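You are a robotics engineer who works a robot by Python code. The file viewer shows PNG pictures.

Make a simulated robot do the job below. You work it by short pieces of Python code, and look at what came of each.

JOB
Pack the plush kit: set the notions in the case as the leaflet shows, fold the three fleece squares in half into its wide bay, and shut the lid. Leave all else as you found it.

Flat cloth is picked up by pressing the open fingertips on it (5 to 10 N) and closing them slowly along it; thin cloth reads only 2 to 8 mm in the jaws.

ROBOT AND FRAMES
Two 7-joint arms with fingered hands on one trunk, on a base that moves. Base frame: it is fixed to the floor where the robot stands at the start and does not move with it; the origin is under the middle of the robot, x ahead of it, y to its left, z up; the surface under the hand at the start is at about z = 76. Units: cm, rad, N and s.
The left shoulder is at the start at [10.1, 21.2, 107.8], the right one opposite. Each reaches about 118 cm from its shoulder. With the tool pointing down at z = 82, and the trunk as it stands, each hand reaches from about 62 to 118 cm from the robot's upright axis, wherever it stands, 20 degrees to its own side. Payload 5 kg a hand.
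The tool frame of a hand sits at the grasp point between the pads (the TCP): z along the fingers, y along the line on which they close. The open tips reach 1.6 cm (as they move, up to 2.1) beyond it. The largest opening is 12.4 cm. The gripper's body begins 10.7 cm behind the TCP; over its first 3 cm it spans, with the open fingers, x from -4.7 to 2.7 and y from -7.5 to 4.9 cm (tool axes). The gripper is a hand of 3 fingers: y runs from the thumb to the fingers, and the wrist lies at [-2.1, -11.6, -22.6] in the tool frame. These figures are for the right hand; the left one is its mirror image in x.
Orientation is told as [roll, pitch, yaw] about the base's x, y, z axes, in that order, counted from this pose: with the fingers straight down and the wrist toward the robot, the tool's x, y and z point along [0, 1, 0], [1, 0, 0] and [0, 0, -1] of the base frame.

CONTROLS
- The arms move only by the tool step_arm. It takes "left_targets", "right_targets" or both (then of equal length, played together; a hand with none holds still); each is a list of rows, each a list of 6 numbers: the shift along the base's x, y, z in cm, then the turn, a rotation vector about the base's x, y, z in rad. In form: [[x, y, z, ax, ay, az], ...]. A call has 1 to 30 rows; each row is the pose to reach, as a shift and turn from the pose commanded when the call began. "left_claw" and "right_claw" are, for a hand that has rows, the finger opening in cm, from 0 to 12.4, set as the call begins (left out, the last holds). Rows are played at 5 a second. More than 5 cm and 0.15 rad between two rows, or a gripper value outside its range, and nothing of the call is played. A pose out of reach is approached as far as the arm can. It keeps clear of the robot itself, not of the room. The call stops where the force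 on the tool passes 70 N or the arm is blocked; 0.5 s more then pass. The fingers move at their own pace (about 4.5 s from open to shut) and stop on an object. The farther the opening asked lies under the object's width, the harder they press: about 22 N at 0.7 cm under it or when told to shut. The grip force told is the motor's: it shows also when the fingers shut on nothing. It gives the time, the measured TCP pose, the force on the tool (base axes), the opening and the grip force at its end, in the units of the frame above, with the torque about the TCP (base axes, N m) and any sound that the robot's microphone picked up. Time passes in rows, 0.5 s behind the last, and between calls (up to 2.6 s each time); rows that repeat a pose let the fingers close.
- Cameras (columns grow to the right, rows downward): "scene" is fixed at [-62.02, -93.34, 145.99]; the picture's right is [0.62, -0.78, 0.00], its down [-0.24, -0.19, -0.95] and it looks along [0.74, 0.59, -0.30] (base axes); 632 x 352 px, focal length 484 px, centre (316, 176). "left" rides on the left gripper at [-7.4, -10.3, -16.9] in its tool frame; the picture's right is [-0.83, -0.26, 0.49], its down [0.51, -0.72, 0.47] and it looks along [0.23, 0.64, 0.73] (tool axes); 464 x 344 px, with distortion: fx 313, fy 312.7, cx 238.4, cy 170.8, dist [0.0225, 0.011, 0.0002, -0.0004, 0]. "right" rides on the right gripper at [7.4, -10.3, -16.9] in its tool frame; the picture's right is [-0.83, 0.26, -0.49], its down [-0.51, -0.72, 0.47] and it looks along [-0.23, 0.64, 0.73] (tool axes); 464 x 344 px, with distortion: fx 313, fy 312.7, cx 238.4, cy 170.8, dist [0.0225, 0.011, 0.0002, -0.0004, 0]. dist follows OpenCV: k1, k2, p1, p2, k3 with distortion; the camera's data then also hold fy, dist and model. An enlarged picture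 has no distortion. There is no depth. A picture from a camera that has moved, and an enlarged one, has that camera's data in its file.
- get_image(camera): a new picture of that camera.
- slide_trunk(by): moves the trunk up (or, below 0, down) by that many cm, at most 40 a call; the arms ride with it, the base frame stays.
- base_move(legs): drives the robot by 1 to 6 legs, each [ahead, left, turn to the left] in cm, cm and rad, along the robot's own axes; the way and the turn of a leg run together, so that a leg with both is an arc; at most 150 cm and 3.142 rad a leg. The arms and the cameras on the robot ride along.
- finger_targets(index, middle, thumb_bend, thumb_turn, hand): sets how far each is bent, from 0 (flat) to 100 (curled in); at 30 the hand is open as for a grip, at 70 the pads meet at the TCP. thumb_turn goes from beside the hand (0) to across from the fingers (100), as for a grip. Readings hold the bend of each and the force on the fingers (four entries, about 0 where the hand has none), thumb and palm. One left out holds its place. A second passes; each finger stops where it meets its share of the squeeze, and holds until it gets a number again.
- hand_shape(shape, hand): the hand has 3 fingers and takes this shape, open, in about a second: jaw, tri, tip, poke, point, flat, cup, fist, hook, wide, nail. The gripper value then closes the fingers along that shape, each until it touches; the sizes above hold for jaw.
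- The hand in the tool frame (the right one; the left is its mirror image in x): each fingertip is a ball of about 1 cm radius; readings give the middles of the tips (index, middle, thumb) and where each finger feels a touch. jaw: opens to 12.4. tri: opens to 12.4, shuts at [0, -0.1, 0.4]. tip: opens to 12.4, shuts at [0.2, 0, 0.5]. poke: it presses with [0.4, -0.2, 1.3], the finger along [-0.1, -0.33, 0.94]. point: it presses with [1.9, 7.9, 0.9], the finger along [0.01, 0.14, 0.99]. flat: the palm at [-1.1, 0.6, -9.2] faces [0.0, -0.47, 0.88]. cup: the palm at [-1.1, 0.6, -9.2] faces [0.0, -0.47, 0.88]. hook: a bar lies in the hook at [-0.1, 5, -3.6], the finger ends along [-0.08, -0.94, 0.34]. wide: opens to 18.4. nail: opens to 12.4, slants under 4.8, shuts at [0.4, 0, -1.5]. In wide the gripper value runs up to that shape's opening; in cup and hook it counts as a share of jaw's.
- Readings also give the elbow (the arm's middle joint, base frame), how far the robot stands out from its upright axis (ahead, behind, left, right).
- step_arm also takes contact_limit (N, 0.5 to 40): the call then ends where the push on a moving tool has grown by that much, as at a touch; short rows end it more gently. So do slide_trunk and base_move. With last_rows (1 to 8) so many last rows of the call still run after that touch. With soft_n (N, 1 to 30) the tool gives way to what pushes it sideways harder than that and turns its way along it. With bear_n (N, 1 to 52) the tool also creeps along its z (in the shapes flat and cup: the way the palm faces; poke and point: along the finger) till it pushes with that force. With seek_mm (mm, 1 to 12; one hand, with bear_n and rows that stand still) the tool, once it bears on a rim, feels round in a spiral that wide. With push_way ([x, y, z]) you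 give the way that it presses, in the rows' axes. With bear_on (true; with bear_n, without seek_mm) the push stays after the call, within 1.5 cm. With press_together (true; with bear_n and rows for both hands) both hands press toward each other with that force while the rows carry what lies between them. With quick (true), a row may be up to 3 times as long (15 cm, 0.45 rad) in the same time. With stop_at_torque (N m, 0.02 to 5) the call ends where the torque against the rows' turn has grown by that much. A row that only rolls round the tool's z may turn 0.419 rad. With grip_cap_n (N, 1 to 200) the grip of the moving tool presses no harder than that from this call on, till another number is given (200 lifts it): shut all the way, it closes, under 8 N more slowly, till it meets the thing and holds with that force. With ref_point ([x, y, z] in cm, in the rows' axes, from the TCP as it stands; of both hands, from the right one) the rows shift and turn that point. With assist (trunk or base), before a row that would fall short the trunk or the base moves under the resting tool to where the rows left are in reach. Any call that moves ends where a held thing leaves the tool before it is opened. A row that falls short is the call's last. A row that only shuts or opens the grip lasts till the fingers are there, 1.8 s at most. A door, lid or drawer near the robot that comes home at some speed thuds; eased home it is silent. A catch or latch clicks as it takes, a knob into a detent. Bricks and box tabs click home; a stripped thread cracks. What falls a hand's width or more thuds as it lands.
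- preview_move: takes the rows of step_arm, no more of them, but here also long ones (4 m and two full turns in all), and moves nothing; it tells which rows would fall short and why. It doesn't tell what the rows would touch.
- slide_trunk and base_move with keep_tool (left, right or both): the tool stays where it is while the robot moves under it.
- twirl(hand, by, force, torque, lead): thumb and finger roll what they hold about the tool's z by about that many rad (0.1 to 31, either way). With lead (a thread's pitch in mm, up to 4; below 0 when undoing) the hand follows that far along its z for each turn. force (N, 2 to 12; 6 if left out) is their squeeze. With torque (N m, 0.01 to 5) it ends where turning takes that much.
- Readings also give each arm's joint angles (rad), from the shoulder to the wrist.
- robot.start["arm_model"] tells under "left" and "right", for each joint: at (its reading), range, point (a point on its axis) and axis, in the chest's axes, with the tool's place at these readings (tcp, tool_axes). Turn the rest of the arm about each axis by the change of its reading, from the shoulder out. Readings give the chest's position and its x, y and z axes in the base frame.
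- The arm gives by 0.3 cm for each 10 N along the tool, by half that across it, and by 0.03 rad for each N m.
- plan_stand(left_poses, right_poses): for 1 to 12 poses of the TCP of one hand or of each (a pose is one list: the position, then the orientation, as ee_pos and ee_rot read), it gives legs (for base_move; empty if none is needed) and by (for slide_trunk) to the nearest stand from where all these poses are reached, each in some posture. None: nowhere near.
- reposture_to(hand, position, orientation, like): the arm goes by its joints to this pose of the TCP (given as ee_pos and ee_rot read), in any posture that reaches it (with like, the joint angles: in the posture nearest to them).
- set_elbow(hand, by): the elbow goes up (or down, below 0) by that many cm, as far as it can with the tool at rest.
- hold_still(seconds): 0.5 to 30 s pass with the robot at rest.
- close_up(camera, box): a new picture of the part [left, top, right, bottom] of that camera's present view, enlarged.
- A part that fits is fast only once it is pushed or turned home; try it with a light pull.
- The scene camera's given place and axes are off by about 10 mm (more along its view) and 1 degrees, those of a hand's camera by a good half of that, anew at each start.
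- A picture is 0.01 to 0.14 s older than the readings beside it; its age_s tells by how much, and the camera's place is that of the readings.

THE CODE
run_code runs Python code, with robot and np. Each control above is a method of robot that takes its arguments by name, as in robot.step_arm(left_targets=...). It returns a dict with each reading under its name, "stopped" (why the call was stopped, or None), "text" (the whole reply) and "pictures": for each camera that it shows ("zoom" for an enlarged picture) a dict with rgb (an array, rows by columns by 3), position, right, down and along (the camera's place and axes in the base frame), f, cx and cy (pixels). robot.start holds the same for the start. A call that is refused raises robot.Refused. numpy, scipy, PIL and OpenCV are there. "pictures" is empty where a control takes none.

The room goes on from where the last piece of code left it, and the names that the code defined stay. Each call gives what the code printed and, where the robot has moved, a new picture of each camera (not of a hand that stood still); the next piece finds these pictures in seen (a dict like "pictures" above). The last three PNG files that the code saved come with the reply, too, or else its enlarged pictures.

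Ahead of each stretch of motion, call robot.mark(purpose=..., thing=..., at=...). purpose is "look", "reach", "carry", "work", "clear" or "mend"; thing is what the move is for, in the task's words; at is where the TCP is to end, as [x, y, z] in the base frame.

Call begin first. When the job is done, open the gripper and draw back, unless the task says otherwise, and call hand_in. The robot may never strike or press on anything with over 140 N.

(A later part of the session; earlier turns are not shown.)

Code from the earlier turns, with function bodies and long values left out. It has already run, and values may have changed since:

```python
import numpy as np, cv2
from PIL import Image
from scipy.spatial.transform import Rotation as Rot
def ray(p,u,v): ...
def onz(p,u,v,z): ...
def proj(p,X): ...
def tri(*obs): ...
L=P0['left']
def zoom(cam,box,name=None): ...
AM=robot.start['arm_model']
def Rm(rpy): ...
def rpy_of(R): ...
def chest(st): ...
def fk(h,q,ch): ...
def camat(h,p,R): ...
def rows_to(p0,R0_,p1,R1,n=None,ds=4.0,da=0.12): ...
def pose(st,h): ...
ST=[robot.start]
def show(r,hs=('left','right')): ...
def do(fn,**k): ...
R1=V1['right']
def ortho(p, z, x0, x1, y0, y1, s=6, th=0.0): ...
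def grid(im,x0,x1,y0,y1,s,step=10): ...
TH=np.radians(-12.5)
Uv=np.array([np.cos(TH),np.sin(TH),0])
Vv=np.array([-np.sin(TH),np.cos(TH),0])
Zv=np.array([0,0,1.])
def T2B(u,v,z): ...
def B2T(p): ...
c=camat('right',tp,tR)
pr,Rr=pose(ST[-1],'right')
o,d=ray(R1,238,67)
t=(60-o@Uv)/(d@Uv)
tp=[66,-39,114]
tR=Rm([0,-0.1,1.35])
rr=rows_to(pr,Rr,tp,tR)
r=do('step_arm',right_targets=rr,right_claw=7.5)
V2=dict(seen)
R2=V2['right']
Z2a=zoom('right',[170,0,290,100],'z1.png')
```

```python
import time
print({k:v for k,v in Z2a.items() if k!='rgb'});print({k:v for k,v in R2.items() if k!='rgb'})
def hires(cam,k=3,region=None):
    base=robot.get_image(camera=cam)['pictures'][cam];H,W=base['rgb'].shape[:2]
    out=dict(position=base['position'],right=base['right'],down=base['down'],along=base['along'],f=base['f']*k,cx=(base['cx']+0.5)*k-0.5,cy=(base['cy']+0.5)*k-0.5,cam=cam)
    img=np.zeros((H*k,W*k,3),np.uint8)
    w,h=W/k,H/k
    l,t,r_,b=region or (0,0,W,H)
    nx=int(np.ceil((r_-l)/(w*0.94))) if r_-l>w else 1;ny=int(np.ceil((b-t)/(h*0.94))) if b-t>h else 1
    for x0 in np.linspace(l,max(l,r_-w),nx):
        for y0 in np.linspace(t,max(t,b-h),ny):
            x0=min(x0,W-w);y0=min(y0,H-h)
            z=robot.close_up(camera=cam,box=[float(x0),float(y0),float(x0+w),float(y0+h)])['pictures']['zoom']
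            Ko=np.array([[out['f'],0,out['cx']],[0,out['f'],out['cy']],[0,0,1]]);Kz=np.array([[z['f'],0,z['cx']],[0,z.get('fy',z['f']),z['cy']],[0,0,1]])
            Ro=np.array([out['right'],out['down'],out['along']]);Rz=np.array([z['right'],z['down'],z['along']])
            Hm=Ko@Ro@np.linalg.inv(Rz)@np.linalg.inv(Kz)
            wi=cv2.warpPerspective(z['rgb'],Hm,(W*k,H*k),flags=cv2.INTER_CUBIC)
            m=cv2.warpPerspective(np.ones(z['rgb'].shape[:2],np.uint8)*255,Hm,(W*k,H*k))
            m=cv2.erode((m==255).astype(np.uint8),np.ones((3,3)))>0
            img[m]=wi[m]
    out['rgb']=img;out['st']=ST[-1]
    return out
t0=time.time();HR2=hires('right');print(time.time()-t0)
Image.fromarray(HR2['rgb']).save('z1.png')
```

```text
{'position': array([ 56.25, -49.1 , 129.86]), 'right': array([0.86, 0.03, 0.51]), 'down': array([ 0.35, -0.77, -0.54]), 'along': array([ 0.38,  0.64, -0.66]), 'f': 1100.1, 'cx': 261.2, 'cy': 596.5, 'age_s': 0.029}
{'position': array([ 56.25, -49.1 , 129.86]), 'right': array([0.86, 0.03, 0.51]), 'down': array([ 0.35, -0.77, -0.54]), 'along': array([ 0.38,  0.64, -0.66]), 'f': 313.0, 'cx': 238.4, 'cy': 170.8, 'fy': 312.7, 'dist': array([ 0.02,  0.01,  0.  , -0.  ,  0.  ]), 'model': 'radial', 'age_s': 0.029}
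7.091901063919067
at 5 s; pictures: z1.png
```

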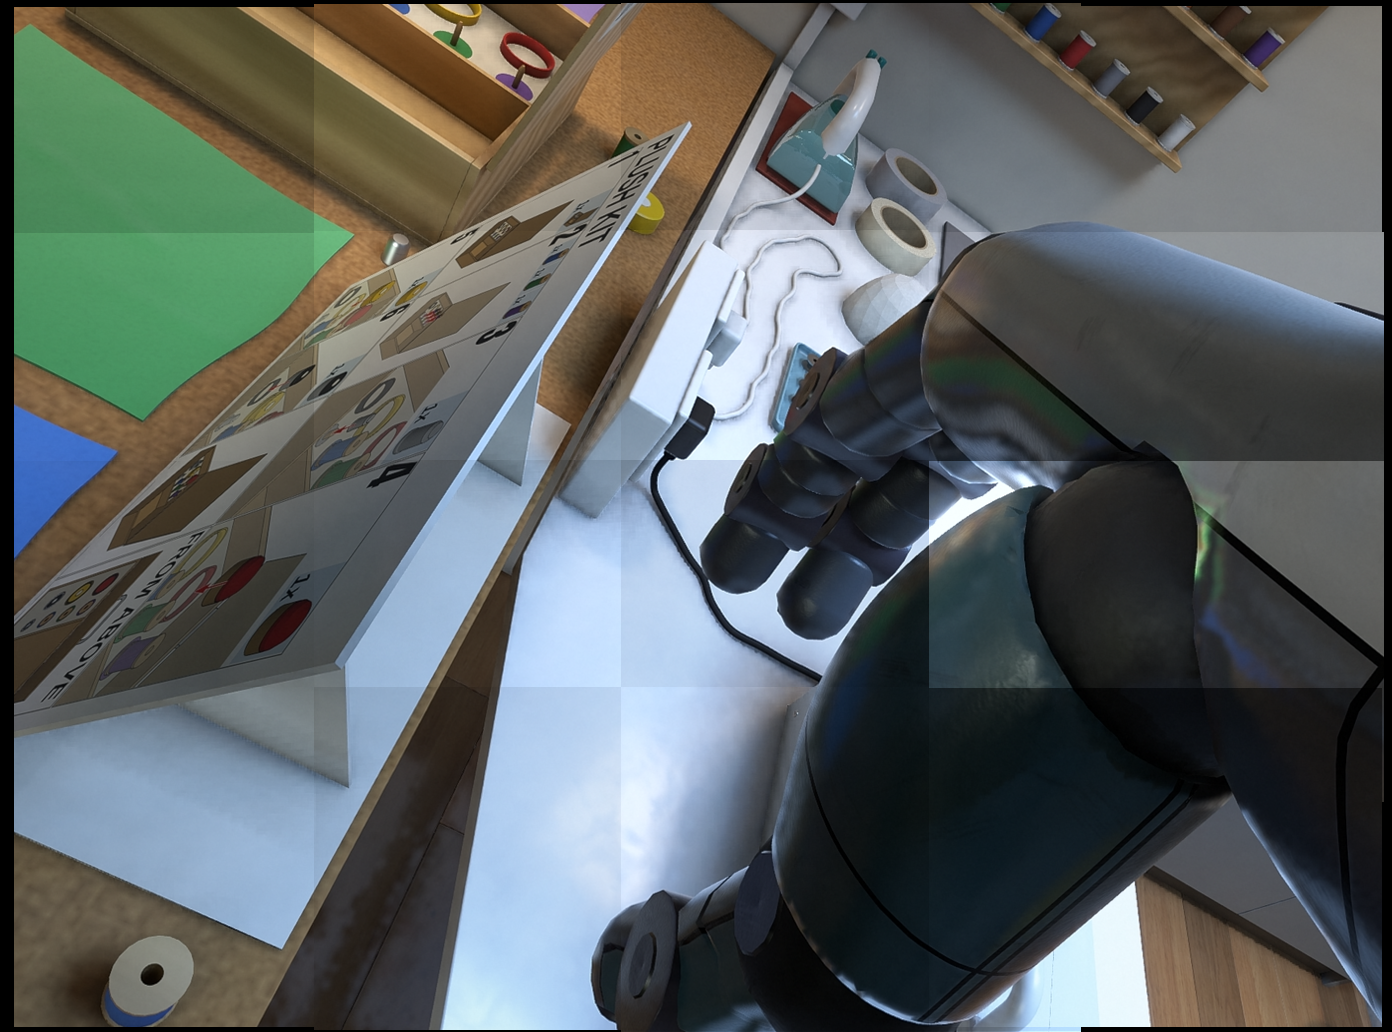

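```python
HL1=hires('left');HS2=hires('scene',3,region=(190,80,470,340))
Image.fromarray(HL1['rgb'][:, 500:]).save('z1.png')
Image.fromarray(HS2['rgb'][240:1020,570:1410]).save('z2.png')
Image.fromarray(cv2.resize(R1['rgb'],None,fx=3,fy=3,interpolation=cv2.INTER_CUBIC)[:, :900]).save('z3.png')
```

```text
at 5 s; pictures: z1.png, z2.png, z3.png
```

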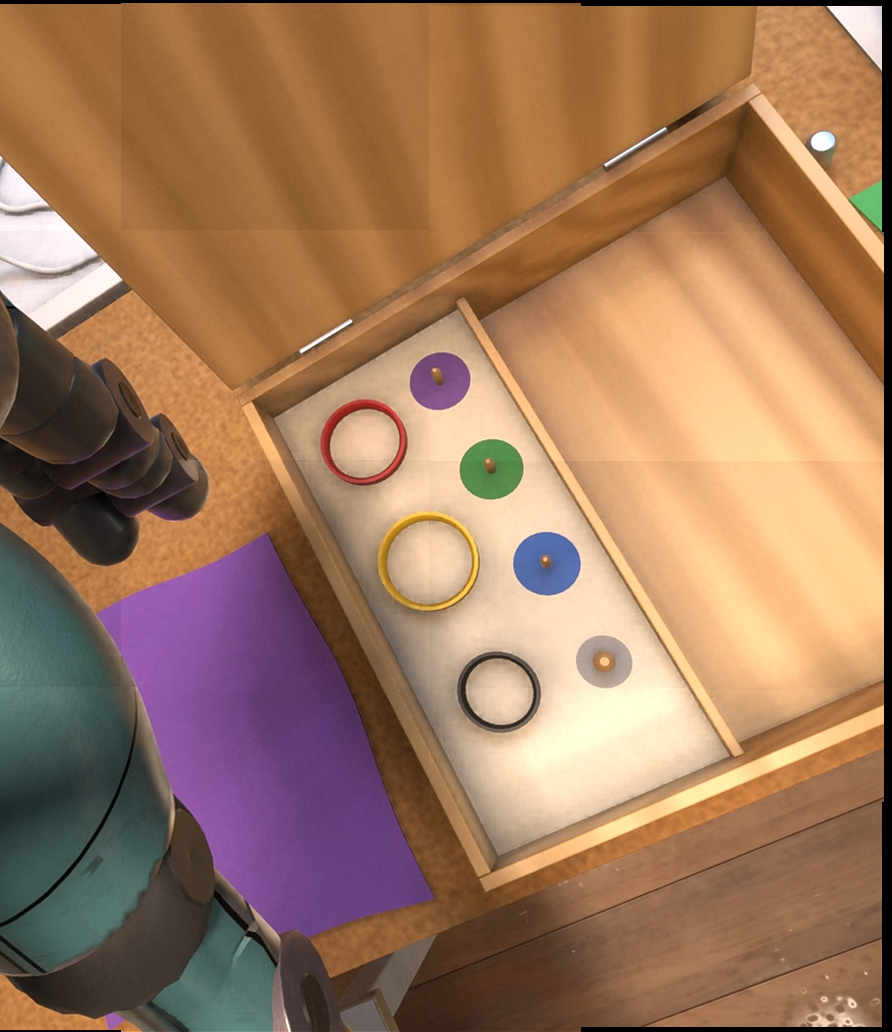

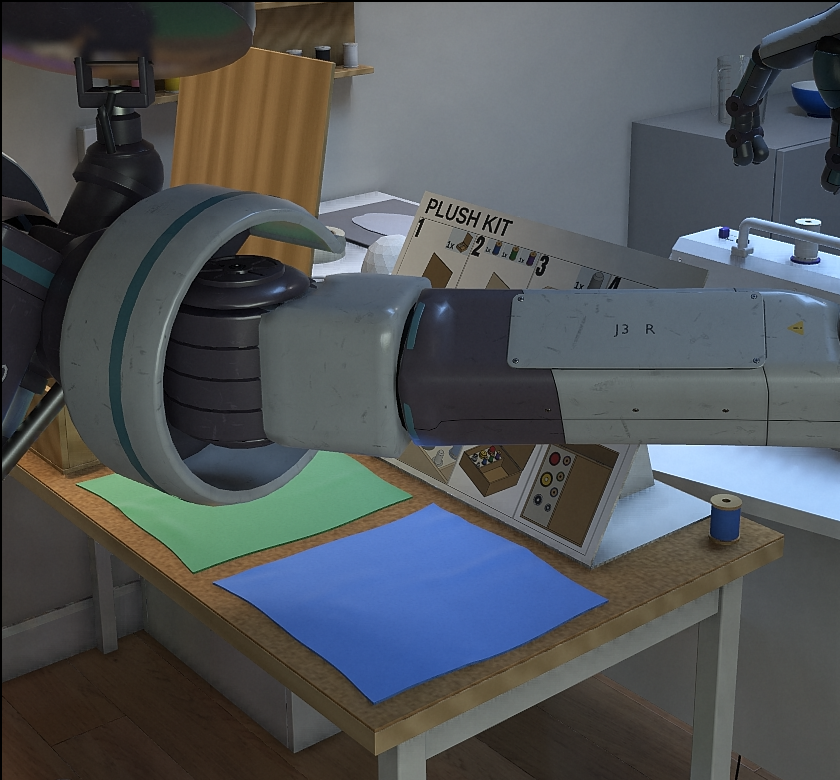

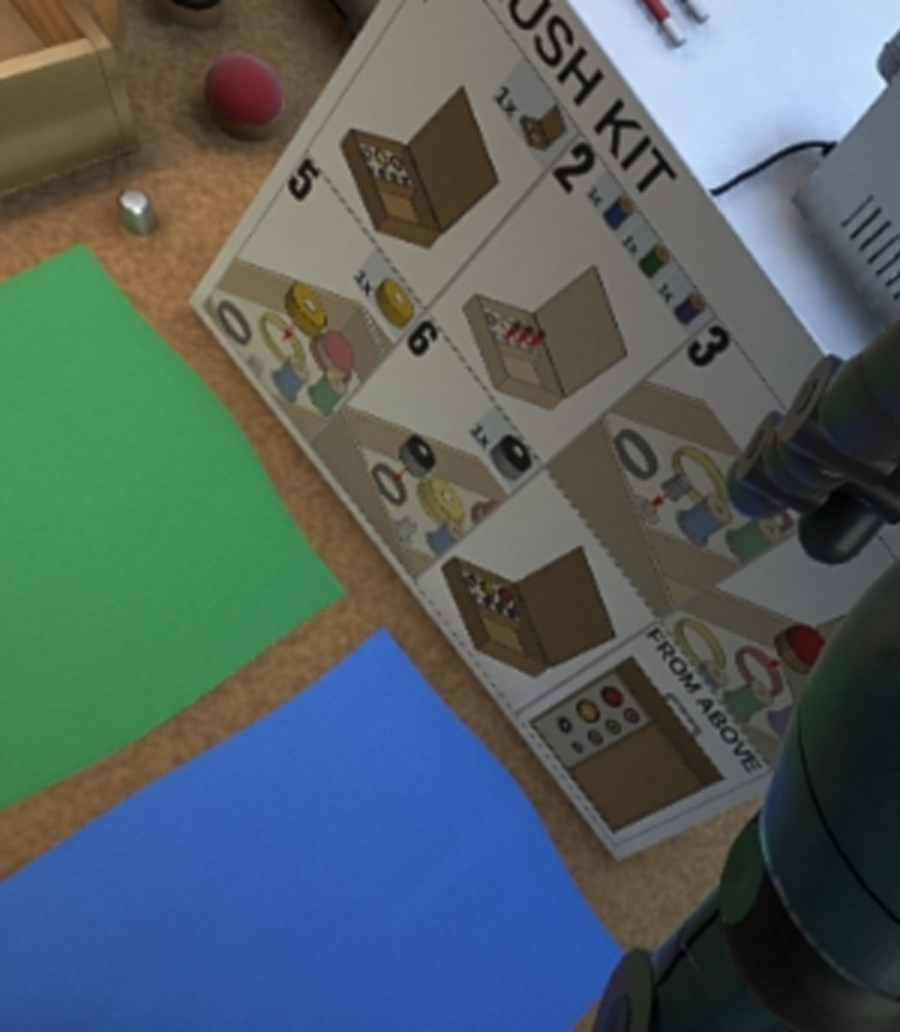

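```python
from scipy.optimize import least_squares
VIEWS={}
def addview(name,p,cam):
    VIEWS[name]=dict(p={k:v for k,v in p.items()},cam=cam)
addview('L0',L,'left');addview('L1',HL1,'left');addview('R1',R1,'right');addview('R2',HR2,'right');addview('S',HS2,'scene')
OBS=[]
def ob(view,d,off=(0,0),sc=1,sig=None):
    for n,(u,v) in d.items():
        uu=(u+off[0]+0.5)/sc-0.5;vv=(v+off[1]+0.5)/sc-0.5
        OBS[:]=[o for o in OBS if not(o[0]==view and o[1]==n)]
        OBS.append((view,n,uu,vv,sig or 0.0018))
ob('L1',dict(rimBR=(753,84),rimBL=(238,398),thim=(823,141),gBL=(850,201),dP=(440,381),dG=(491.5,469),tP=(435,372),tG=(489,462),red=(363.5,441.5),pBR=(268,534),yel=(429,561)),off=(500,0))
ob('R2',dict(gBL=(353,235),gBR=(145,419),gFL=(29,26),bBL=(118,452),thim=(398,241),rimBR=(479,168),dP=(514,86),dG=(454,44),tP=(523,66),tG=(462,23),red=(527,50),lfTL=(686,122),lfTR=(336,664),spB=(152,974)))
ob('S',dict(gBR=(412,497),gFL=(76,484),bBL=(433,503),lfTL=(425,191),lfTR=(706,270),lfBR=(587,565),spB=(726,499)),off=(570,240))
ob('R1',dict(gBL=(84,244),gBR=(346,594),bBL=(385,628),thim=(133,202),rimBR=(106,45),lfBR=(617,858)),sc=3,sig=0.0025)
ob('L0',dict(rimBL=(688,425),dP=(855,458),dG=(893,543),tP=(854,450),red=(780,488),pBR=(682,539),yel=(822,603)),sc=2,sig=0.003)
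CORR={c:np.zeros(6) for c in('left','right','scene')};VCORR={}
def corrected(p,c,vc=None):
    Rc=np.array([p['right'],p['down'],p['along']],float).T
    U_,_,Vt=np.linalg.svd(Rc);Rc=U_@Vt
    pos=np.array(p['position'],float)+Rc@c[:3];Rn=Rc@Rot.from_rotvec(c[3:]).as_matrix()
    if vc is not None:
        pos=pos+vc[:3];Rn=Rot.from_rotvec(vc[3:]).as_matrix()@Rn
    q=dict(p);q.update(position=pos,right=Rn[:,0],down=Rn[:,1],along=Rn[:,2]);return q
PTS={};EXTRA=[]
def bundle(verbose=True,vs=(0.15,0.002)):
    names=sorted({o[1] for o in OBS});vn=sorted({o[0] for o in OBS if VIEWS[o[0]]['cam']!='scene'})
    X0=[]
    for n in names:
        oo=[(VIEWS[o[0]]['p'],o[2],o[3]) for o in OBS if o[1]==n]
        X0.append(PTS[n] if n in PTS else (tri(*oo)[0] if len(oo)>1 else onz(*oo[0],80)))
    cams=['left','right','scene']
    x0=np.concatenate([np.concatenate([CORR[c] for c in cams]),np.zeros(6*len(vn)),np.ravel(X0)])
    def unpack(x):
        C={c:x[6*i:6*i+6] for i,c in enumerate(cams)};V={v:x[18+6*i:24+6*i] for i,v in enumerate(vn)}
        P=dict(zip(names,x[18+6*len(vn):].reshape(-1,3)));return C,V,P
    def res(x):
        C,V,P=unpack(x);r=[]
        cp={v:corrected(VIEWS[v]['p'],C[VIEWS[v]['cam']],V.get(v)) for v in {o[0] for o in OBS}}
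        for v,n,u,w,s in OBS: r+=list((proj(cp[v],P[n])-[u,w])/cp[v]['f']/s)
        for c in cams:
            k=1 if c=='scene' else 0.55
            r+=list(C[c][:3]/(0.8*k))+list(C[c][3:]/(0.014*k))
        for v in vn: r+=list(V[v][:3]/vs[0])+list(V[v][3:]/vs[1])
        for f in EXTRA: r+=list(np.atleast_1d(f(P)))
        return np.array(r)
    s=least_squares(res,x0,loss='soft_l1',f_scale=2.0)
    C,V,P=unpack(s.x);CORR.update(C);VCORR.update(V);PTS.update(P)
    r=res(s.x)
    if verbose:
        for c in cams: print(c,C[c][:3],np.degrees(C[c][3:]))
        for v in vn: print(v,V[v][:3],np.degrees(V[v][3:]))
        for i,o in enumerate(OBS):
            if np.hypot(*r[2*i:2*i+2])>2: print('big',o[:2],r[2*i:2*i+2])
        for n in names: print(n,P[n],'T',B2T(P[n]))
def cv_(name): return corrected(VIEWS[name]['p'],CORR[VIEWS[name]['cam']],VCORR.get(name))
EXTRA[:]=[lambda P:[(P[a][2]-P['gBL'][2])/0.15 for a in('gBR','gFL','bBL','pBR')],lambda P:(P['dP'][2]-P['dG'][2])/0.05]
bundle()
```

```text
left [0.03 0.05 0.05] [0.   0.03 0.13]
right [ 0.26 -0.34 -0.02] [0.33 0.2  0.16]
scene [-0.03  0.22 -0.23] [-0.16 -0.47  0.84]
L0 [-0.04  0.03 -0.02] [0.01 0.03 0.  ]
L1 [ 0.04 -0.03 -0.01] [-0.02 -0.03 -0.01]
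R1 [ 0.01 -0.   -0.01] [ 0.01  0.01 -0.02]
R2 [0.   0.02 0.04] [ 0.03 -0.02  0.01]
bBL [ 46.26 -11.84  78.72] T [47.73 -1.55 78.72]
dG [53.47 41.75 83.31] T [43.17 52.33 83.31]
dP [59.82 40.23 83.31] T [49.69 52.22 83.31]
gBL [52.42 15.24 78.64] T [47.88 26.23 78.64]
gBR [46.51 -8.86 78.62] T [47.33  1.42 78.62]
gFL [27.14 21.58 78.65] T [21.83 26.94 78.65]
lfBR [ 44.35 -31.49  78.95] T [ 50.11 -21.14  78.95]
lfTL [ 68.07   5.4  105.05] T [ 65.29  20.01 105.05]
lfTR [ 58.75 -35.13 104.93] T [ 64.96 -21.58 104.93]
pBR [61.42 55.55 78.64] T [47.94 67.52 78.64]
red [59.88 46.23 84.29] T [48.45 58.1  84.29]
rimBL [63.04 49.61 95.09] T [50.81 62.08 95.09]
rimBR [58.97 17.95 87.68] T [53.68 30.29 87.68]
spB [ 57.8  -38.77  82.66] T [ 64.82 -25.34  82.66]
tG [53.44 41.73 85.5 ] T [43.14 52.31 85.5 ]
tP [59.75 40.28 85.51] T [49.61 52.25 85.51]
thim [55.67 14.54 80.66] T [51.21 26.25 80.66]
yel [51.49 48.2  84.61] T [39.84 58.2  84.61]
at 5 s; pictures: none, as the robot has not moved
```

```python
OBS[:]=[o for o in OBS if o[1]!='rimBL'];PTS.pop('rimBL');bundle(False)
c=cv_('L1')
def tl(u,v,z): return B2T(onz(c,u+500,v,z))
for n,(u,v,z) in dict(rimBL=(238,398,87.7),rimBR=(753,84,87.7),rimFL=(484,890,87.7),inBL=(254,402,87.7),inBR=(750,101,87.7),inFL=(497,870,87.7),rimFRx=(884,706,87.7),rimRx=(884,245,87.7),
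  bayBL=(274,416,83.3),bayFL=(498,856,83.3),bayBRt=(457,308,83.3),bayFR=(731,758,83.3),floorBR=(728,178,79),floorB=(482,319,79),divB=(461,300,85),divF=(738,754,85),
  dP=(440,381,83.3),dG=(491.5,469,83.3),dB=(547,563.5,83.3),dT=(604,661,83.3),red=(363.5,441.5,84.4),yel=(429,561,84.4),blk=(499,691,84.4),pBR=(268,534,78.6),pFR=(434,898,78.6),pFL=(108,1027,78.6),
  redo1=(320,441,84.4),redo2=(407.5,441,84.4),redi1=(329,441,84.4),redi2=(401,441,84.4),yo1=(378,561,84.4),yo2=(480,561,84.4),yi1=(384,561,84.4),yi2=(474,561,84.4),ko1=(457,691,84.4),ko2=(541,691,84.4),ki1=(463,691,84.4),ki2=(535,691,84.4),
  h1=(301,351,87.9),h2=(666,130,87.9)).items(): print(n,tl(u,v,z))
c2=cv_('R2')
for n,(u,v,z) in dict(green=(635,134,82.6),yel=(644,203,80.5),sp1=(110,985,82.66),sp2=(193,963,82.66),sp3=(140,1013,82.66),sp4=(165,936,82.66),h1=(141,977,82.66),h2=(163,971,82.66),plate=(282,948,78.7),plateL=(570,425,78.7),tabFL=(777,57,78.4),edge=(260,1020,78.4)).items(): print(n,B2T(onz(c2,u,v,z)))
c1=cv_('R1')
for n,(u,v,z) in dict(red=(81,30,82),black=(64,-1,81.5),lfBL=(63.3,100.3,78.7)).items(): print(n,B2T(onz(c1,u,v,z)))
cs=cv_('S')
for n,(u,v,z) in dict(gFR=(193,573,78.6),bFL=(213,582,78.6),bFR=(373,703,78.6),bBR=(607,601,78.6),tFR=(377,738,78.4),tBR=(785,535,78.4)).items(): print(n,B2T(onz(cs,u+570,v+240,z)))
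o,d=ray(cs,335+570,64+240);t=(30.3-o@Vv)/(d@Vv);print('lid TR',B2T(o+t*d))
o,d=ray(cv_('L0'),254,52);t=(62.3-o@Vv)/(d@Vv);print('lid TL',B2T(o+t*d))
```

```text
rimBL [54.06 63.35 87.7 ]
rimBR [53.72 30.28 87.7 ]
rimFL [22.68 63.88 87.7 ]
inBL [53.25 62.57 87.7 ]
inBR [52.96 30.91 87.7 ]
inFL [23.3  62.77 87.7 ]
rimFRx [22.94 42.72 87.7 ]
rimRx [42.4  30.38 87.7 ]
bayBL [53.5  62.51 83.3 ]
bayFL [23.36 63.05 83.3 ]
bayBRt [53.28 49.03 83.3 ]
bayFR [23.04 49.48 83.3 ]
floorBR [52.94 30.81 79.  ]
floorB [53.35 47.67 79.  ]
divB [52.93 48.73 85.  ]
divF [23.3  49.22 85.  ]
dP [49.68 52.22 83.3 ]
dG [43.15 52.32 83.3 ]
dB [36.61 52.41 83.3 ]
dT [30.32 52.5  83.3 ]
red [48.45 58.12 84.4 ]
yel [39.87 58.22 84.4 ]
blk [31.38 58.37 84.4 ]
pBR [47.95 67.51 78.6 ]
pFR [22.1  68.57 78.6 ]
pFL [23.07 93.34 78.6 ]
redo1 [49.95 60.5  84.4 ]
redo2 [47.03 55.77 84.4 ]
redi1 [49.64 60.   84.4 ]
redi2 [47.24 56.11 84.4 ]
yo1 [41.36 60.91 84.4 ]
yo2 [38.43 55.63 84.4 ]
yi1 [41.18 60.58 84.4 ]
yi2 [38.6  55.93 84.4 ]
ko1 [32.42 60.48 84.4 ]
ko2 [30.37 56.32 84.4 ]
ki1 [32.27 60.17 84.4 ]
ki2 [30.51 56.61 84.4 ]
h1 [54.41 58.49 87.9 ]
h2 [54.04 35.09 87.9 ]
green [61.24 59.93 82.6 ]
yel [65.68 52.84 80.5 ]
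sp1 [ 63.66 -26.21  82.66]
sp2 [ 66.   -24.43  82.66]
sp3 [ 65.23 -26.71  82.66]
sp4 [ 64.45 -23.91  82.66]
h1 [ 64.51 -25.57  82.66]
h2 [ 65.13 -25.09  82.66]
plate [ 69.22 -21.56  78.7 ]
plateL [69.69 20.4  78.7 ]
tabFL [ 71.37 116.15  78.4 ]
edge [ 69.91 -24.51  78.4 ]
red [60.09 29.29 82.  ]
black [61.36 35.89 81.5 ]
lfBL [50.63 20.69 78.7 ]
gFR [21.21  2.25 78.6 ]
bFL [21.73 -0.43 78.6 ]
bFR [ 21.02 -25.32  78.6 ]
bBR [ 47.06 -26.46  78.6 ]
tFR [ 18.53 -28.94  78.4 ]
tBR [ 69.97 -28.82  78.4 ]
lid TR [ 60.47  30.3  119.07]
lid TL [ 56.11  62.3  121.69]
at 5 s; pictures: none, as the robot has not moved
```

```python
from scipy.interpolate import PchipInterpolator, CubicSpline
from scipy.spatial.transform import Slerp
RT=np.array([Uv,Vv,Zv]).T
def Rtab(yaw,lx=0,ly=0):
    "yaw relative to table (deg); lx: body leans toward tool +x (deg); ly: body leans toward tool +y"
    R=Rm([0,0,TH+np.radians(yaw)])
    return R@Rot.from_euler('y',-np.radians(lx)).as_matrix()@Rot.from_euler('x',np.radians(ly)).as_matrix()
def path(wps,ds=3.6,da=0.125,n=None,ease=True):
    "wps: list of (p,R), first is start. smooth, returns list of (p,R)"
    P=np.array([w[0] for w in wps],float);Rs=Rot.from_matrix([w[1] for w in wps])
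    seg=[max(np.linalg.norm(P[i+1]-P[i])/ds,(Rs[i+1]*Rs[i].inv()).magnitude()/da,1e-3) for i in range(len(P)-1)]
    s=np.concatenate([[0],np.cumsum(seg)])
    f=PchipInterpolator(s,P@RT);sl=Slerp(s,Rs)
    ss=np.linspace(0,s[-1],400);pp=f(ss);rr=sl(ss)
    c=np.concatenate([[0],np.cumsum(np.maximum(np.linalg.norm(np.diff(pp,axis=0),axis=1)/ds,(rr[1:]*rr[:-1].inv()).magnitude()/da)+1e-9)])
    if n is None: n=int(np.ceil(c[-1]))+(1 if ease and c[-1]>2 else 0)
    w=np.ones(n)
    if ease and n>3: w[0]=0.6;w[-1]=0.5
    t=np.interp(np.cumsum(w)/w.sum()*c[-1],c,ss);t[-1]=s[-1];t=np.clip(t,0,s[-1])
    return [(RT@f(x),sl(x).as_matrix()) for x in t]
CMD={h:pose(ST[-1],h) for h in('left','right')}
def torows(h,pl):
    p0,R0_=CMD[h];return [[float(x) for x in list(p-p0)+list(Rot.from_matrix(R@R0_.T).as_rotvec())] for p,R in pl]
def ik(h,q,p,R,ch,it=30):
    q=np.array(q,float);rg=np.array(AM[h]['range'])
    for _ in range(it):
        pc,Rc,pts,ax=fk(h,q,ch);e=np.concatenate([(p-pc)/40,Rot.from_matrix(R@Rc.T).as_rotvec()])
        if np.linalg.norm(e)<1e-4:break
        J=np.vstack([np.cross(ax,pc-pts).T/40,ax.T])
        W=np.ones(7)
        for _2 in range(3):
            Jw=J*W;dq=W*(Jw.T@np.linalg.solve(Jw@Jw.T+1e-4*np.eye(6),e))
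            bad=((q+dq<rg[:,0]+0.03)&(dq<0))|((q+dq>rg[:,1]-0.03)&(dq>0))
            if not (bad&(W>0)).any():break
            W[bad]=0
        q=q+np.clip(dq,-0.3,0.3)
    return q,np.linalg.norm(e)
def hand_spheres(h,op):
    y=op/2+1;S=[]
    def cap(a,b,r0,r1,n,nm):
        for t in np.linspace(0,1,n): S.append((np.array(a)*(1-t)+np.array(b)*t,r0*(1-t)+r1*t,nm))
    for x,xb in((0.8,1.6),(-1.55,-1.7)):
        cap((x,y,0.5),(x,y+0.8,-2),1.0,1.25,3,'tip');cap((x,y+0.8,-2),(xb,4.2+op*0.2,-6),1.3,1.4,4,'fing');cap((xb,4.2+op*0.2,-6),(xb,3.4,-10.5),1.4,1.6,3,'fing')
    cap((0,-y,0.45),(0,-y-0.8,-2),1,1.25,3,'tip');cap((0,-y-0.8,-2),(0,-4.5-op*0.15,-6),1.3,1.6,4,'thumb');cap((0,-4.5-op*0.15,-6),(0.3,-5.3,-11),1.6,2.2,3,'thumb')
    cap((-0.9,1.3,-12.3),(-1.2,-4.2,-14),3.7,3.8,4,'body');cap((-1.5,-5.5,-15),(-2.1,-11.6,-22.6),3.8,4.6,4,'wrist')
    cap((7.4,-10.3,-16.9),(2,-11,-21),2.3,1.5,3,'cam')
    m=np.array([-1,1,1]) if h=='left' else np.ones(3)
    return [(a*m,r,n) for a,r,n in S]
def robot_spheres(h,p,R,op,q=None,ch=None):
    S=[(p+R@a,r,n) for a,r,n in hand_spheres(h,op)]
    if q is not None:
        pts=fk(h,q,ch)[2];w,e,s=pts[5],pts[3],pts[1];f0=pts[4]
        for t,r in((0.2,4.5),(0.35,6.3),(0.5,6.6),(0.65,6.3),(0.8,4.8),(1,4.8)): S.append((w*(1-t)+f0*t,r,'fore'))
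        S.append(((f0+e)/2,5.5,'fore'));S.append((e,6.5,'elbow'))
        for t in(0.15,0.3,0.45,0.6,0.75): S.append((e*(1-t)+s*t,6,'upper'))
    return S
def boxT(lo,hi): lo=np.array(lo,float);hi=np.array(hi,float);return ((lo+hi)/2,np.eye(3),(hi-lo)/2)
def slab(a,b,v0,v1,t):
    a=np.array(a,float);b=np.array(b,float);d=b-a;Ln=np.linalg.norm(d);d/=Ln;m=(a+b)/2
    return (np.array([m[0],(v0+v1)/2,m[1]]),np.array([[d[0],0,d[1]],[0,1,0],[d[1],0,-d[0]]]).T,np.array([Ln/2,(v1-v0)/2,t/2]))
OB=dict(table=boxT((18.5,-29,75),(70,116,78.4)),lid=slab((54.6,88),(60.7,119.3),30.2,63.6,1.0),handle=boxT((60,40,110),(65,54,118)),
 leaf=slab((50.4,78.5),(65.4,105),-21.6,20.7,0.7),strutL=boxT((58,11,78),(66,13,96)),strutR=boxT((58,-14,78),(66,-12,96)),
 wallB=boxT((53.1,30.2,78),(54,63.6,87.7)),wallF=boxT((22.6,30.2,78),(23.4,63.6,87.7)),wallR=boxT((22.6,30.2,78),(54,31,87.7)),wallL=boxT((22.6,62.7,78),(54,63.6,87.7)),
 bay=boxT((23,49,78),(53.3,63,83.3)),div=boxT((23,48.6,78),(53.3,49.3,85)),socket=boxT((71.5,12,70),(79,42,90)),wall=boxT((-100,116,0),(200,130,250)),
 sew=boxT((80,-45,70),(100,5,112)),iron=boxT((74,78,70),(95,105,95)),side=boxT((-60,74,60),(14,116,85)))
def sd(b,x):
    l=np.abs((x-b[0])@b[1])-b[2];return np.linalg.norm(np.maximum(l,0),axis=-1)+np.minimum(l.max(axis=-1),0)
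def check(h,pl,op,st=None,thr=3.0,skip=(),q0=None,ch=None,verbose=True):
    st=st or ST[-1];ch=ch or chest(st);q=np.array(q0 if q0 is not None else st[h+'_joint angles']);worst={};SS=[];mx=0
    for i,(p,R) in enumerate(pl):
        q,e=ik(h,q,p,R,ch);mx=max(mx,e);S=robot_spheres(h,p,R,op,q,ch);SS.append(S)
        X=np.array([s[0] for s in S])@RT;r=np.array([s[1] for s in S])
        for n,b in OB.items():
            if n in skip: continue
            d=sd(b,X)-r;k=d.argmin()
            if d[k]<thr and d[k]<worst.get(n,(99,))[0]: worst[n]=(round(float(d[k]),1),S[k][2],i)
    if verbose: print(h,len(pl),'rows ikerr %.3f'%mx,worst,'q',q,'elbowT',B2T(fk(h,q,ch)[2][3]))
    return q,SS
def between(SA,SB):
    best=(99,)
    for i in range(max(len(SA),len(SB))):
        A=SA[min(i,len(SA)-1)];B_=SB[min(i,len(SB)-1)]
        D=np.linalg.norm(np.array([a[0] for a in A])[:,None]-np.array([b[0] for b in B_])[None],axis=-1)-np.array([a[1] for a in A])[:,None]-np.array([b[1] for b in B_])[None]
        k=np.unravel_index(D.argmin(),D.shape)
        if D[k]<best[0]: best=(round(float(D[k]),1),A[k[0]][2],B_[k[1]][2],i)
    return best
def go(left=None,right=None,preview=False,**k):
    a={}
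    if left is not None:a['left_targets']=torows('left',left)
    if right is not None:a['right_targets']=torows('right',right)
    if preview:
        t=robot.preview_move(**a)['text'];print([l for l in t.split('\n') if 'fingertips at' not in l]);return
    r=do('step_arm',**a,**k)
    for h,pl in(('left',left),('right',right)):
        if pl is None: continue
        p,R=pose(r,h)
        if r['stopped'] is None and not any(x in k for x in('bear_n','soft_n')) and np.linalg.norm(p-pl[-1][0])<0.6: CMD[h]=pl[-1]
        else: CMD[h]=(p,R)
        print(h,'T',B2T(p),'err',(p-pl[-1][0])@RT,'rot err',np.degrees(Rot.from_matrix(R@pl[-1][1].T).as_rotvec())@RT)
    show(r,[h for h,pl in(('left',left),('right',right)) if pl is not None]);return r
def grasp_tcp(h,centre,R,off=(-0.37,0.1,0.47)):
    o=np.array(off)*(np.array([-1,1,1]) if h=='left' else 1);return np.array(centre)-R@o
Rg=Rtab(0,-15);print(Rg[:,2]@RT)
spB=PTS['spB'].copy();g=grasp_tcp('right',spB-[0,0,1.25],Rg);print(B2T(g))
pre=g-Rg[:,2]*7.5
pl=path([CMD['right'],(T2B(66,-33,108),Rtab(35,-10)),(g-Rg[:,2]*15,Rg),(pre,Rg)])
check('right',pl+[(g,Rg)],6.5);go(right=pl+[(g,Rg)],preview=True)
```

```text
[-0.    0.26 -0.97]
[ 64.72 -25.1   81.96]
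right 17 rows ikerr 0.000 {'table': (1.7, 'tip', 16)} q [ 1.87  1.67 -1.38  2.36  1.02 -0.9   1.2 ] elbowT [ 23.67 -65.56 109.03]
['every row is in reach']
at 5 s; pictures: scene
```

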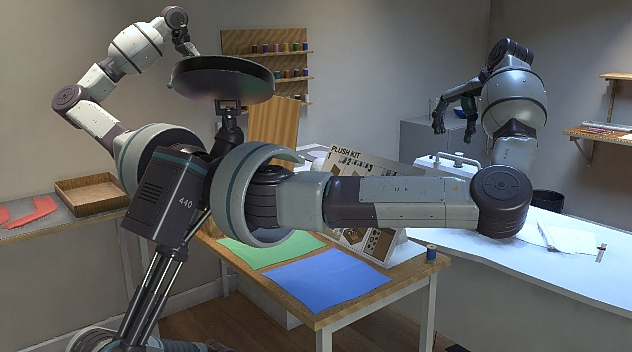

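```python
robot.mark(purpose='reach',thing='blue spool',at=[float(x) for x in g])
r=go(right=pl,right_claw=6.0)
HR3=hires('right',3,region=(90,100,330,344));Image.fromarray(HR3['rgb'][300:,270:1000]).save('z1.png')
```

```text
right T [ 64.72 -27.01  89.2 ] err [-0.    0.03 -0.01] rot err [-0.1   0.52  0.07]
t 8.8 stopped: None
right pos [57.34, -40.38, 89.2] rot [0.26, 0.009, -0.217] F [-0.3, 0.0, -0.1] T [0.01, -0.06, -0.01] open 5.92 grip 0.1 ff [0.0, 0.0, 0.1, 0.0, 0.0, 0.0]
   q [1.951, 1.717, -1.262, 2.349, 1.255, -1.005, 1.052] elbow [6.9, -69.0, 109.79] tips [[0.84, 3.9, 0.58], [-1.53, 3.97, 0.52], [0.0, -4.06, 0.28]] bend [51.0, 51.0, 50.0, 100.0]
["right joints allow a turn about the tool's z of: [1.92, -3.84]"]
at 9 s; pictures: scene, right, z1.png
```

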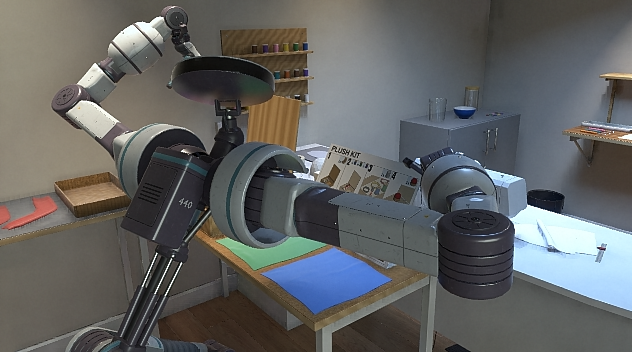

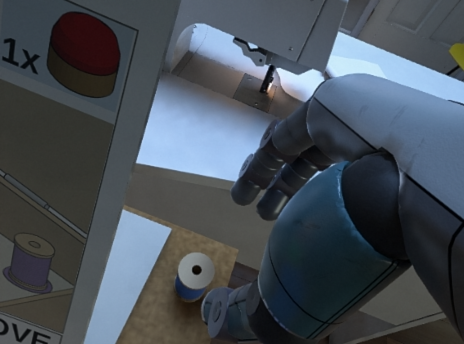

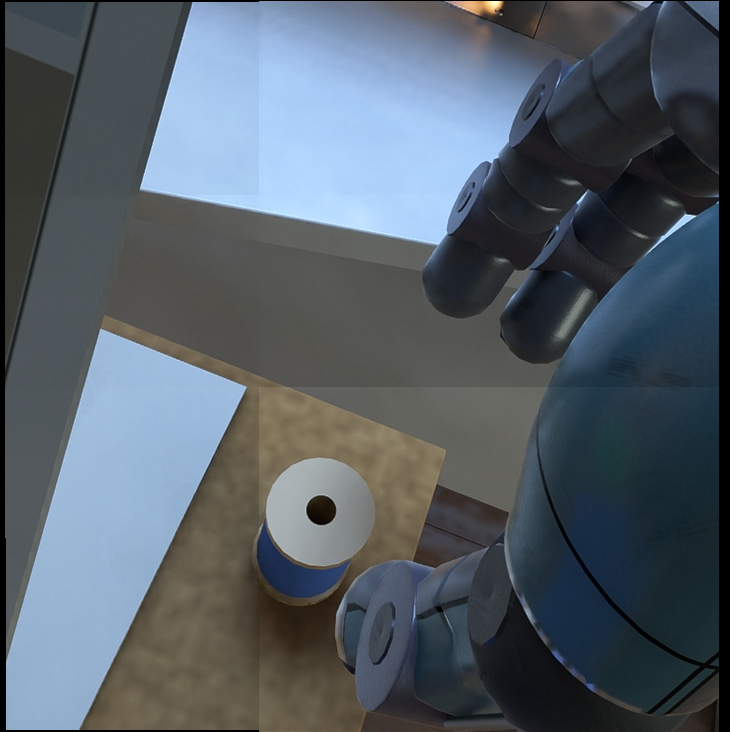

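```python
addview('R3',HR3,'right')
ob('R3',dict(spB=(321,510),plate=(247,387),tBR=(446,450)),off=(270,300))
ob('R2',dict(plate=(282,948)));ob('S',dict(tBR=(785,535)),off=(570,240))
def tipsworld(st,h):
    p,R=pose(st,h);return np.array(st[h+'_fingertips'])@R.T+p
for nm,H in(('R3',HR3),('R2',HR2)):
    tw=tipsworld(H['st'],'right')
    print(nm,proj(H,tw).tolist(),proj(corrected(H,CORR['right']),tw).tolist())
bundle()
def overlay(p,pts,box,sc=2,rad=None,name='z1.png'):
    l,t,r_,b=box;im=cv2.resize(p['rgb'][t:b,l:r_],None,fx=sc,fy=sc,interpolation=cv2.INTER_CUBIC)
    for i,X in enumerate(pts):
        u,v=proj(p,X);c=(int(((u-l+0.5)*sc-0.5)*16),int(((v-t+0.5)*sc-0.5)*16))
        cv2.circle(im,c,24,(255,0,0),-1,cv2.LINE_AA,4)
        if rad: cv2.circle(im,c,int(16*sc*rad*p['f']/((X-p['position'])@p['along'])),(255,255,0),1,cv2.LINE_AA,4)
    if name: Image.fromarray(im).save(name)
    return im
overlay(corrected(HR3,CORR['right']),tipsworld(HR3['st'],'right'),(520,450,900,1020),1.5,1.0)
overlay(corrected(HL1,CORR['left']),tipsworld(V1st:=ST[1],'left'),(520,380,760,600),2,1.0,'z2.png');
```

```text
R3 [[738.1697219777906, 566.2422365026315], [816.4425476066956, 609.0133170270476], [680.7733275441791, 889.9096012313851]] [[724.5043131356452, 585.0524723626246], [803.104233453517, 627.2774371886487], [664.9636323119756, 913.3432999737377]]
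R2 [[746.0999111651705, 541.2687238691913], [819.6380516795157, 586.3845340728781], [662.0285347830095, 932.2464739816727]] [[732.49672882868, 559.8309562441118], [806.3645670647595, 604.416532115011], [645.9424755519447, 956.3609086678789]]
left [0.01 0.09 0.07] [-0.02 -0.    0.13]
right [ 0.35 -0.48  0.1 ] [0.28 0.08 0.21]
scene [-0.05  0.27 -0.06] [-0.15 -0.51  0.97]
L0 [-0.04  0.03 -0.03] [0.01 0.03 0.  ]
L1 [ 0.04 -0.03 -0.  ] [-0.02 -0.02 -0.01]
R1 [-0.05  0.03 -0.03] [ 0.02  0.05 -0.01]
R2 [0.02 0.03 0.03] [ 0.04 -0.02 -0.  ]
R3 [ 0.04 -0.05  0.04] [-0.01 -0.02 -0.  ]
bBL [ 46.23 -11.69  78.72] T [47.67 -1.4  78.72]
dG [53.47 41.83 83.29] T [43.14 52.41 83.29]
dP [59.81 40.31 83.29] T [49.67 52.3  83.29]
gBL [52.4  15.36 78.65] T [47.84 26.33 78.65]
gBR [46.48 -8.7  78.62] T [47.26  1.56 78.62]
gFL [27.11 21.76 78.65] T [21.76 27.11 78.65]
lfBR [ 44.32 -31.32  78.88] T [ 50.04 -20.98  78.88]
lfTL [ 68.11   5.6  104.98] T [ 65.28  20.21 104.98]
lfTR [ 58.79 -34.88 104.8 ] T [ 64.94 -21.33 104.8 ]
pBR [61.4  55.63 78.65] T [47.91 67.6  78.65]
plate [ 62.87 -35.91  78.75] T [ 69.15 -21.45  78.75]
red [59.88 46.32 84.25] T [48.43 58.18 84.25]
rimBR [58.96 18.05 87.68] T [53.66 30.38 87.68]
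spB [ 57.79 -38.54  82.42] T [ 64.76 -25.12  82.42]
tBR [ 62.05 -42.99  78.19] T [ 69.88 -28.54  78.19]
tG [53.44 41.82 85.48] T [43.12 52.39 85.48]
tP [59.74 40.36 85.48] T [49.59 52.33 85.48]
thim [55.66 14.65 80.66] T [51.17 26.35 80.66]
yel [51.46 48.28 84.73] T [39.79 58.27 84.73]
at 9 s; pictures: z1.png, z2.png
```

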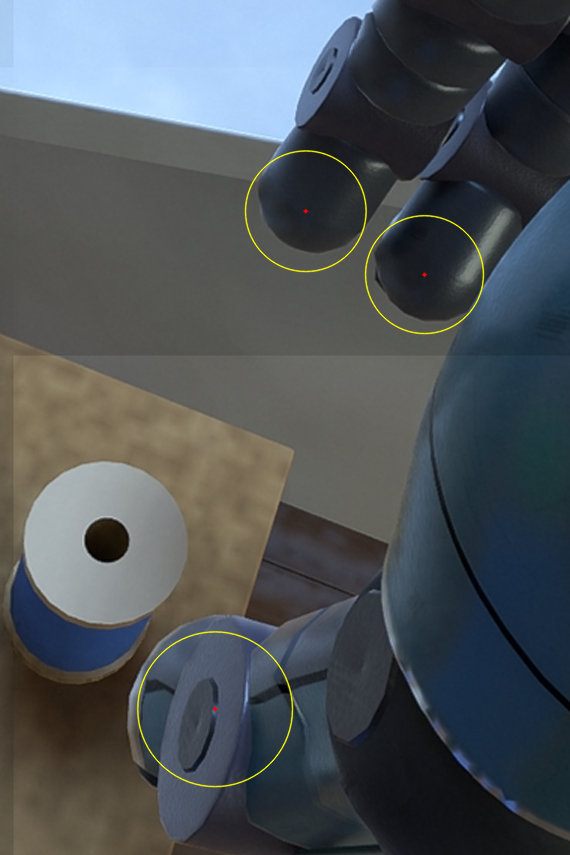

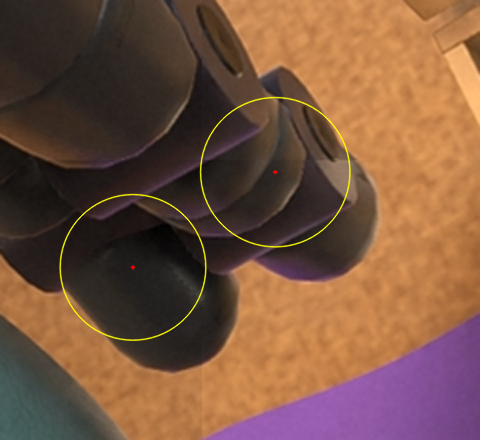

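```python
TIPOBS=[('R3',0,729.3,581.3),('R3',1,806,626.7),('L1',0,674,485.5),('L1',1,605,532)]
VIEWS['L1']['p']['st']=ST[1]
def bundle(verbose=True,vs=(0.15,0.002),only=None):
    names=sorted({o[1] for o in OBS});vn=sorted({o[0] for o in OBS if VIEWS[o[0]]['cam']!='scene'})
    X0=[]
    for n in names:
        oo=[(VIEWS[o[0]]['p'],o[2],o[3]) for o in OBS if o[1]==n]
        X0.append(PTS[n] if n in PTS else (tri(*oo)[0] if len(oo)>1 else onz(*oo[0],80)))
    cams=['left','right','scene']
    x0=np.concatenate([np.concatenate([CORR[c] for c in cams]),np.concatenate([VCORR.get(v,np.zeros(6)) for v in vn]),np.ravel(X0)])
    def unpack(x):
        C={c:x[6*i:6*i+6] for i,c in enumerate(cams)};V={v:x[18+6*i:24+6*i] for i,v in enumerate(vn)}
        P=dict(zip(names,x[18+6*len(vn):].reshape(-1,3)));return C,V,P
    TW=[tipsworld(VIEWS[v]['p']['st'],VIEWS[v]['cam'])[i] for v,i,_,_ in TIPOBS]
    def res(x):
        C,V,P=unpack(x);r=[]
        cp={v:corrected(VIEWS[v]['p'],C[VIEWS[v]['cam']],V.get(v)) for v in {o[0] for o in OBS}}
        for v,n,u,w,s in OBS: r+=list((proj(cp[v],P[n])-[u,w])/cp[v]['f']/s)
        for (v,i,u,w),X in zip(TIPOBS,TW): r+=list((proj(corrected(VIEWS[v]['p'],C[VIEWS[v]['cam']]),X)-[u,w])/3.0)
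        for c in cams:
            k=1 if c=='scene' else 0.55
            r+=list(C[c][:3]/(0.8*k))+list(C[c][3:]/(0.014*k))
        for v in vn: r+=list(V[v][:3]/vs[0])+list(V[v][3:]/vs[1])
        for f in EXTRA: r+=list(np.atleast_1d(f(P)))
        return np.array(r)
    s=least_squares(res,x0,loss='soft_l1',f_scale=2.0,max_nfev=25)
    C,V,P=unpack(s.x);CORR.update(C);VCORR.update(V);PTS.update(P)
    r=res(s.x)
    if verbose:
        for c in cams: print(c,C[c][:3],np.degrees(C[c][3:]))
        for v in vn: print(v,V[v][:3]@RT,np.degrees(V[v][3:])@RT)
        for i,o in enumerate(list(OBS)+TIPOBS):
            if np.hypot(*r[2*i:2*i+2])>2: print('big',o[:2],r[2*i:2*i+2])
        for n in names:
            if only is None or n in only: print(n,'T',B2T(P[n]))
bundle()
```

```text
left [-0.45 -0.45 -0.09] [-0.12  0.02  0.44]
right [ 0.2  -0.3   0.14] [0.31 0.22 0.57]
scene [-0.07  0.28  0.04] [-0.15 -0.48  1.25]
L0 [-0.02 -0.02 -0.03] [-0.02  0.02 -0.01]
L1 [-0.05  0.   -0.02] [ 0.01  0.03 -0.01]
R1 [-0.01  0.06  0.  ] [ 0.05  0.02 -0.02]
R2 [0.02 0.04 0.02] [ 0.03 -0.02 -0.02]
R3 [ 0.06 -0.08  0.04] [-0.02 -0.02 -0.01]
bBL T [47.72 -1.32 78.72]
dG T [43.47 52.59 83.35]
dP T [50.02 52.45 83.35]
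gBL T [48.04 26.41 78.67]
gBR T [47.33  1.65 78.63]
gFL T [21.91 27.45 78.68]
lfBR T [ 49.98 -20.91  78.8 ]
lfTL T [ 65.51  20.26 104.89]
lfTR T [ 64.94 -21.4  104.67]
pBR T [48.32 67.87 78.66]
plate T [ 69.07 -21.45  78.61]
red T [48.81 58.37 84.32]
rimBR T [53.91 30.42 87.7 ]
spB T [ 64.68 -25.1   82.25]
tBR T [ 69.77 -28.54  78.04]
tG T [43.46 52.57 85.55]
tP T [49.95 52.48 85.55]
thim T [51.38 26.41 80.69]
yel T [40.2  58.52 84.33]
at 9 s; pictures: none, as the robot has not moved
```

```python
g=grasp_tcp('right',T2B(64.68,-25.1,81.15),Rg)
pl=path([CMD['right'],(g,Rg)],ds=2.5)
r=go(right=pl)
r=go(right=[(g,Rg)]*2,right_claw=1.5,grip_cap_n=12)
HR4=hires('right',4,region=(170,150,300,320));Image.fromarray(HR4['rgb'][600:1280,680:1200]).save('z1.png')
```

```text
right T [ 64.54 -24.87  81.68] err [-0.04 -0.01 -0.02] rot err [-0.1   0.52  0.07]
t 10.2 stopped: None
right pos [57.63, -38.25, 81.68] rot [0.26, 0.009, -0.217] F [-0.4, 0.0, -0.1] T [0.0, -0.07, -0.02] open 5.92 grip 0.0 ff [0.1, 0.0, 0.1, 0.0, 0.1, 0.1]
   q [1.838, 1.67, -1.347, 2.367, 1.03, -0.904, 1.199] elbow [9.2, -69.09, 109.01] tips [[0.84, 3.9, 0.58], [-1.53, 3.97, 0.52], [0.0, -4.06, 0.28]] bend [51.0, 51.0, 50.0, 100.0]
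["right joints allow a turn about the tool's z of: [1.92, -4.014]"]
right T [ 64.55 -24.89  81.72] err [-0.03 -0.03  0.02] rot err [-0.1   0.52  0.07]
t 12.0 stopped: None
right pos [57.63, -38.27, 81.72] rot [0.26, 0.009, -0.217] F [-0.2, 0.0, 0.1] T [-0.01, -0.06, -0.02] open 2.38 grip 8.9 ff [4.1, 1.8, 0.0, 0.0, 5.9, 0.1]
   q [1.838, 1.67, -1.347, 2.367, 1.03, -0.904, 1.199] elbow [9.2, -69.09, 109.01] tips [[0.82, 1.95, 0.51], [-1.59, 1.87, 0.48], [-0.07, -2.26, 0.28]] bend [64.0, 64.0, 61.0, 100.0]
["right joints allow a turn about the tool's z of: [1.92, -4.014]"]
at 12 s; pictures: scene, right, z1.png
```

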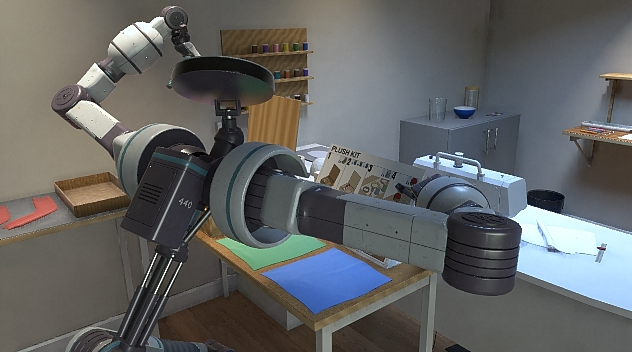

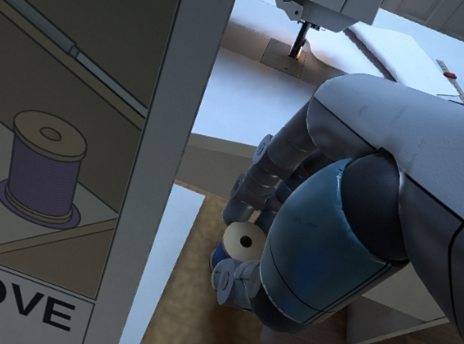

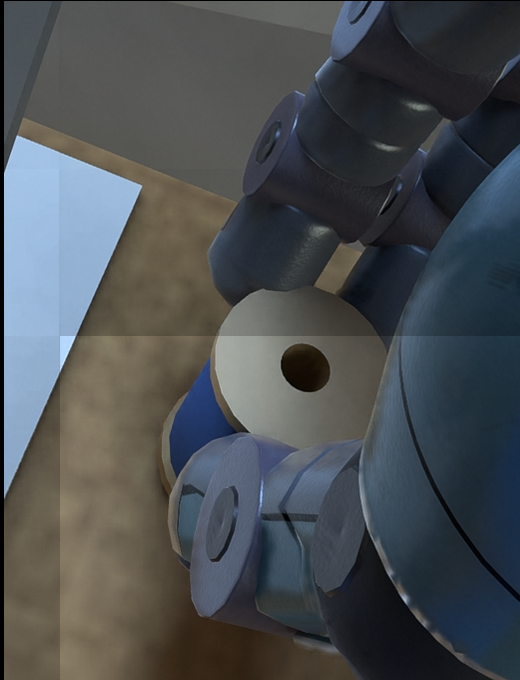

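```python
def cc(H): return corrected(H,CORR[H['cam']])
def circ(c,ax,r,n=90):
    ax=ax/np.linalg.norm(ax);a=np.cross(ax,[1,0.1,0]);a/=np.linalg.norm(a);b=np.cross(ax,a);t=np.linspace(0,2*np.pi,n,endpoint=False)
    return c+r*(np.cos(t)[:,None]*a+np.sin(t)[:,None]*b)
def cres(p,c,ax,r,px):
    out=[]
    for u,v in px:
        o,d=ray(p,u,v);X=o+d*((c-o)@ax)/(d@ax);out.append(np.linalg.norm(X-c)-r)
    return out
def drawc(p,circles,box,sc=1,name='z1.png',pts=()):
    l,t,r_,b=box;im=cv2.resize(p['rgb'][t:b,l:r_],None,fx=sc,fy=sc,interpolation=cv2.INTER_CUBIC)
    for c,ax,r in circles:
        uv=(proj(p,circ(np.array(c),np.array(ax,float),r,48))-[l,t]+0.5)*sc-0.5
        for q in uv: cv2.circle(im,tuple((q*16).astype(int).tolist()),14,(255,255,0),-1,cv2.LINE_AA,4)
    for X in pts:
        q=(proj(p,X)-[l,t]+0.5)*sc-0.5;cv2.circle(im,tuple((q*16).astype(int).tolist()),30,(255,0,0),-1,cv2.LINE_AA,4)
    if name: Image.fromarray(im).save(name)
    return im
c3=cv_('R3');sp=PTS['spB']
print('top radius',np.array(cres(c3,sp,Zv,0,np.array([(266,511),(375,511),(321,458),(321,567)])+[270,300])),'hole',np.array(cres(c3,sp,Zv,0,np.array([(306,510),(336,510)])+[270,300])))
for hgt in(3.8,4.0,4.2): print(hgt,np.array(cres(c3,sp-[0,0,hgt],Zv,0,np.array([(254,555),(300,606),(270,594),(336,591)])+[270,300])))
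def fit_spool(H,hole,top,bot,c0,R=1.5,Hh=4.0,sax=0.05):
    p=cc(H)
    def f(x):
        ax=np.array([x[3],x[4],1.]);ax/=np.linalg.norm(ax);c=x[:3]
        r=list(np.array(cres(p,c,ax,0,[hole]))/0.01) if False else list((proj(p,c)-hole)/1.0)
        r+=list(np.array(cres(p,c,ax,R,top))/0.03)+list(np.array(cres(p,c-ax*Hh,ax,R,bot))/0.03)
        r+=[(c[2]-c0[2])/0.1,x[3]/sax,x[4]/sax];return r
    s=least_squares(f,np.r_[c0,0,0]);x=s.x;ax=np.array([x[3],x[4],1.]);ax/=np.linalg.norm(ax)
    print('top',B2T(x[:3]),'axis',ax@RT,'res',np.round(s.fun,1));return x[:3],ax
o=np.array([680,600])
ctop,cax=fit_spool(HR4,np.array([305.5,367.5])+o,np.array([(215,355),(222,322),(245,298),(272,287),(305,285),(335,294),(360,311),(380,338),(220,390),(232,412)])+o,np.array([(163,435),(161,460),(166,490)])+o,sp)
drawc(cc(HR4),[(ctop,cax,1.5),(ctop-4*cax,cax,1.5)],(800,850,1120,1150),2);
```

```text
top radius [1.5  1.5  1.49 1.52] hole [0.42 0.4 ]
3.8 [1.45 1.55 1.52 1.54]
4.0 [1.43 1.5  1.46 1.52]
4.2 [1.41 1.45 1.41 1.51]
top [ 64.43 -25.02  82.29] axis [ 0.03 -0.02  1.  ] res [-0.1 -0.  -0.2  0.6 -0.2 -0.6  0.1  0.5  0.6 -0.4  0.2 -0.   0.1 -0.5  0.7  0.4  0.5 -0.5]
at 12 s; pictures: z1.png
```

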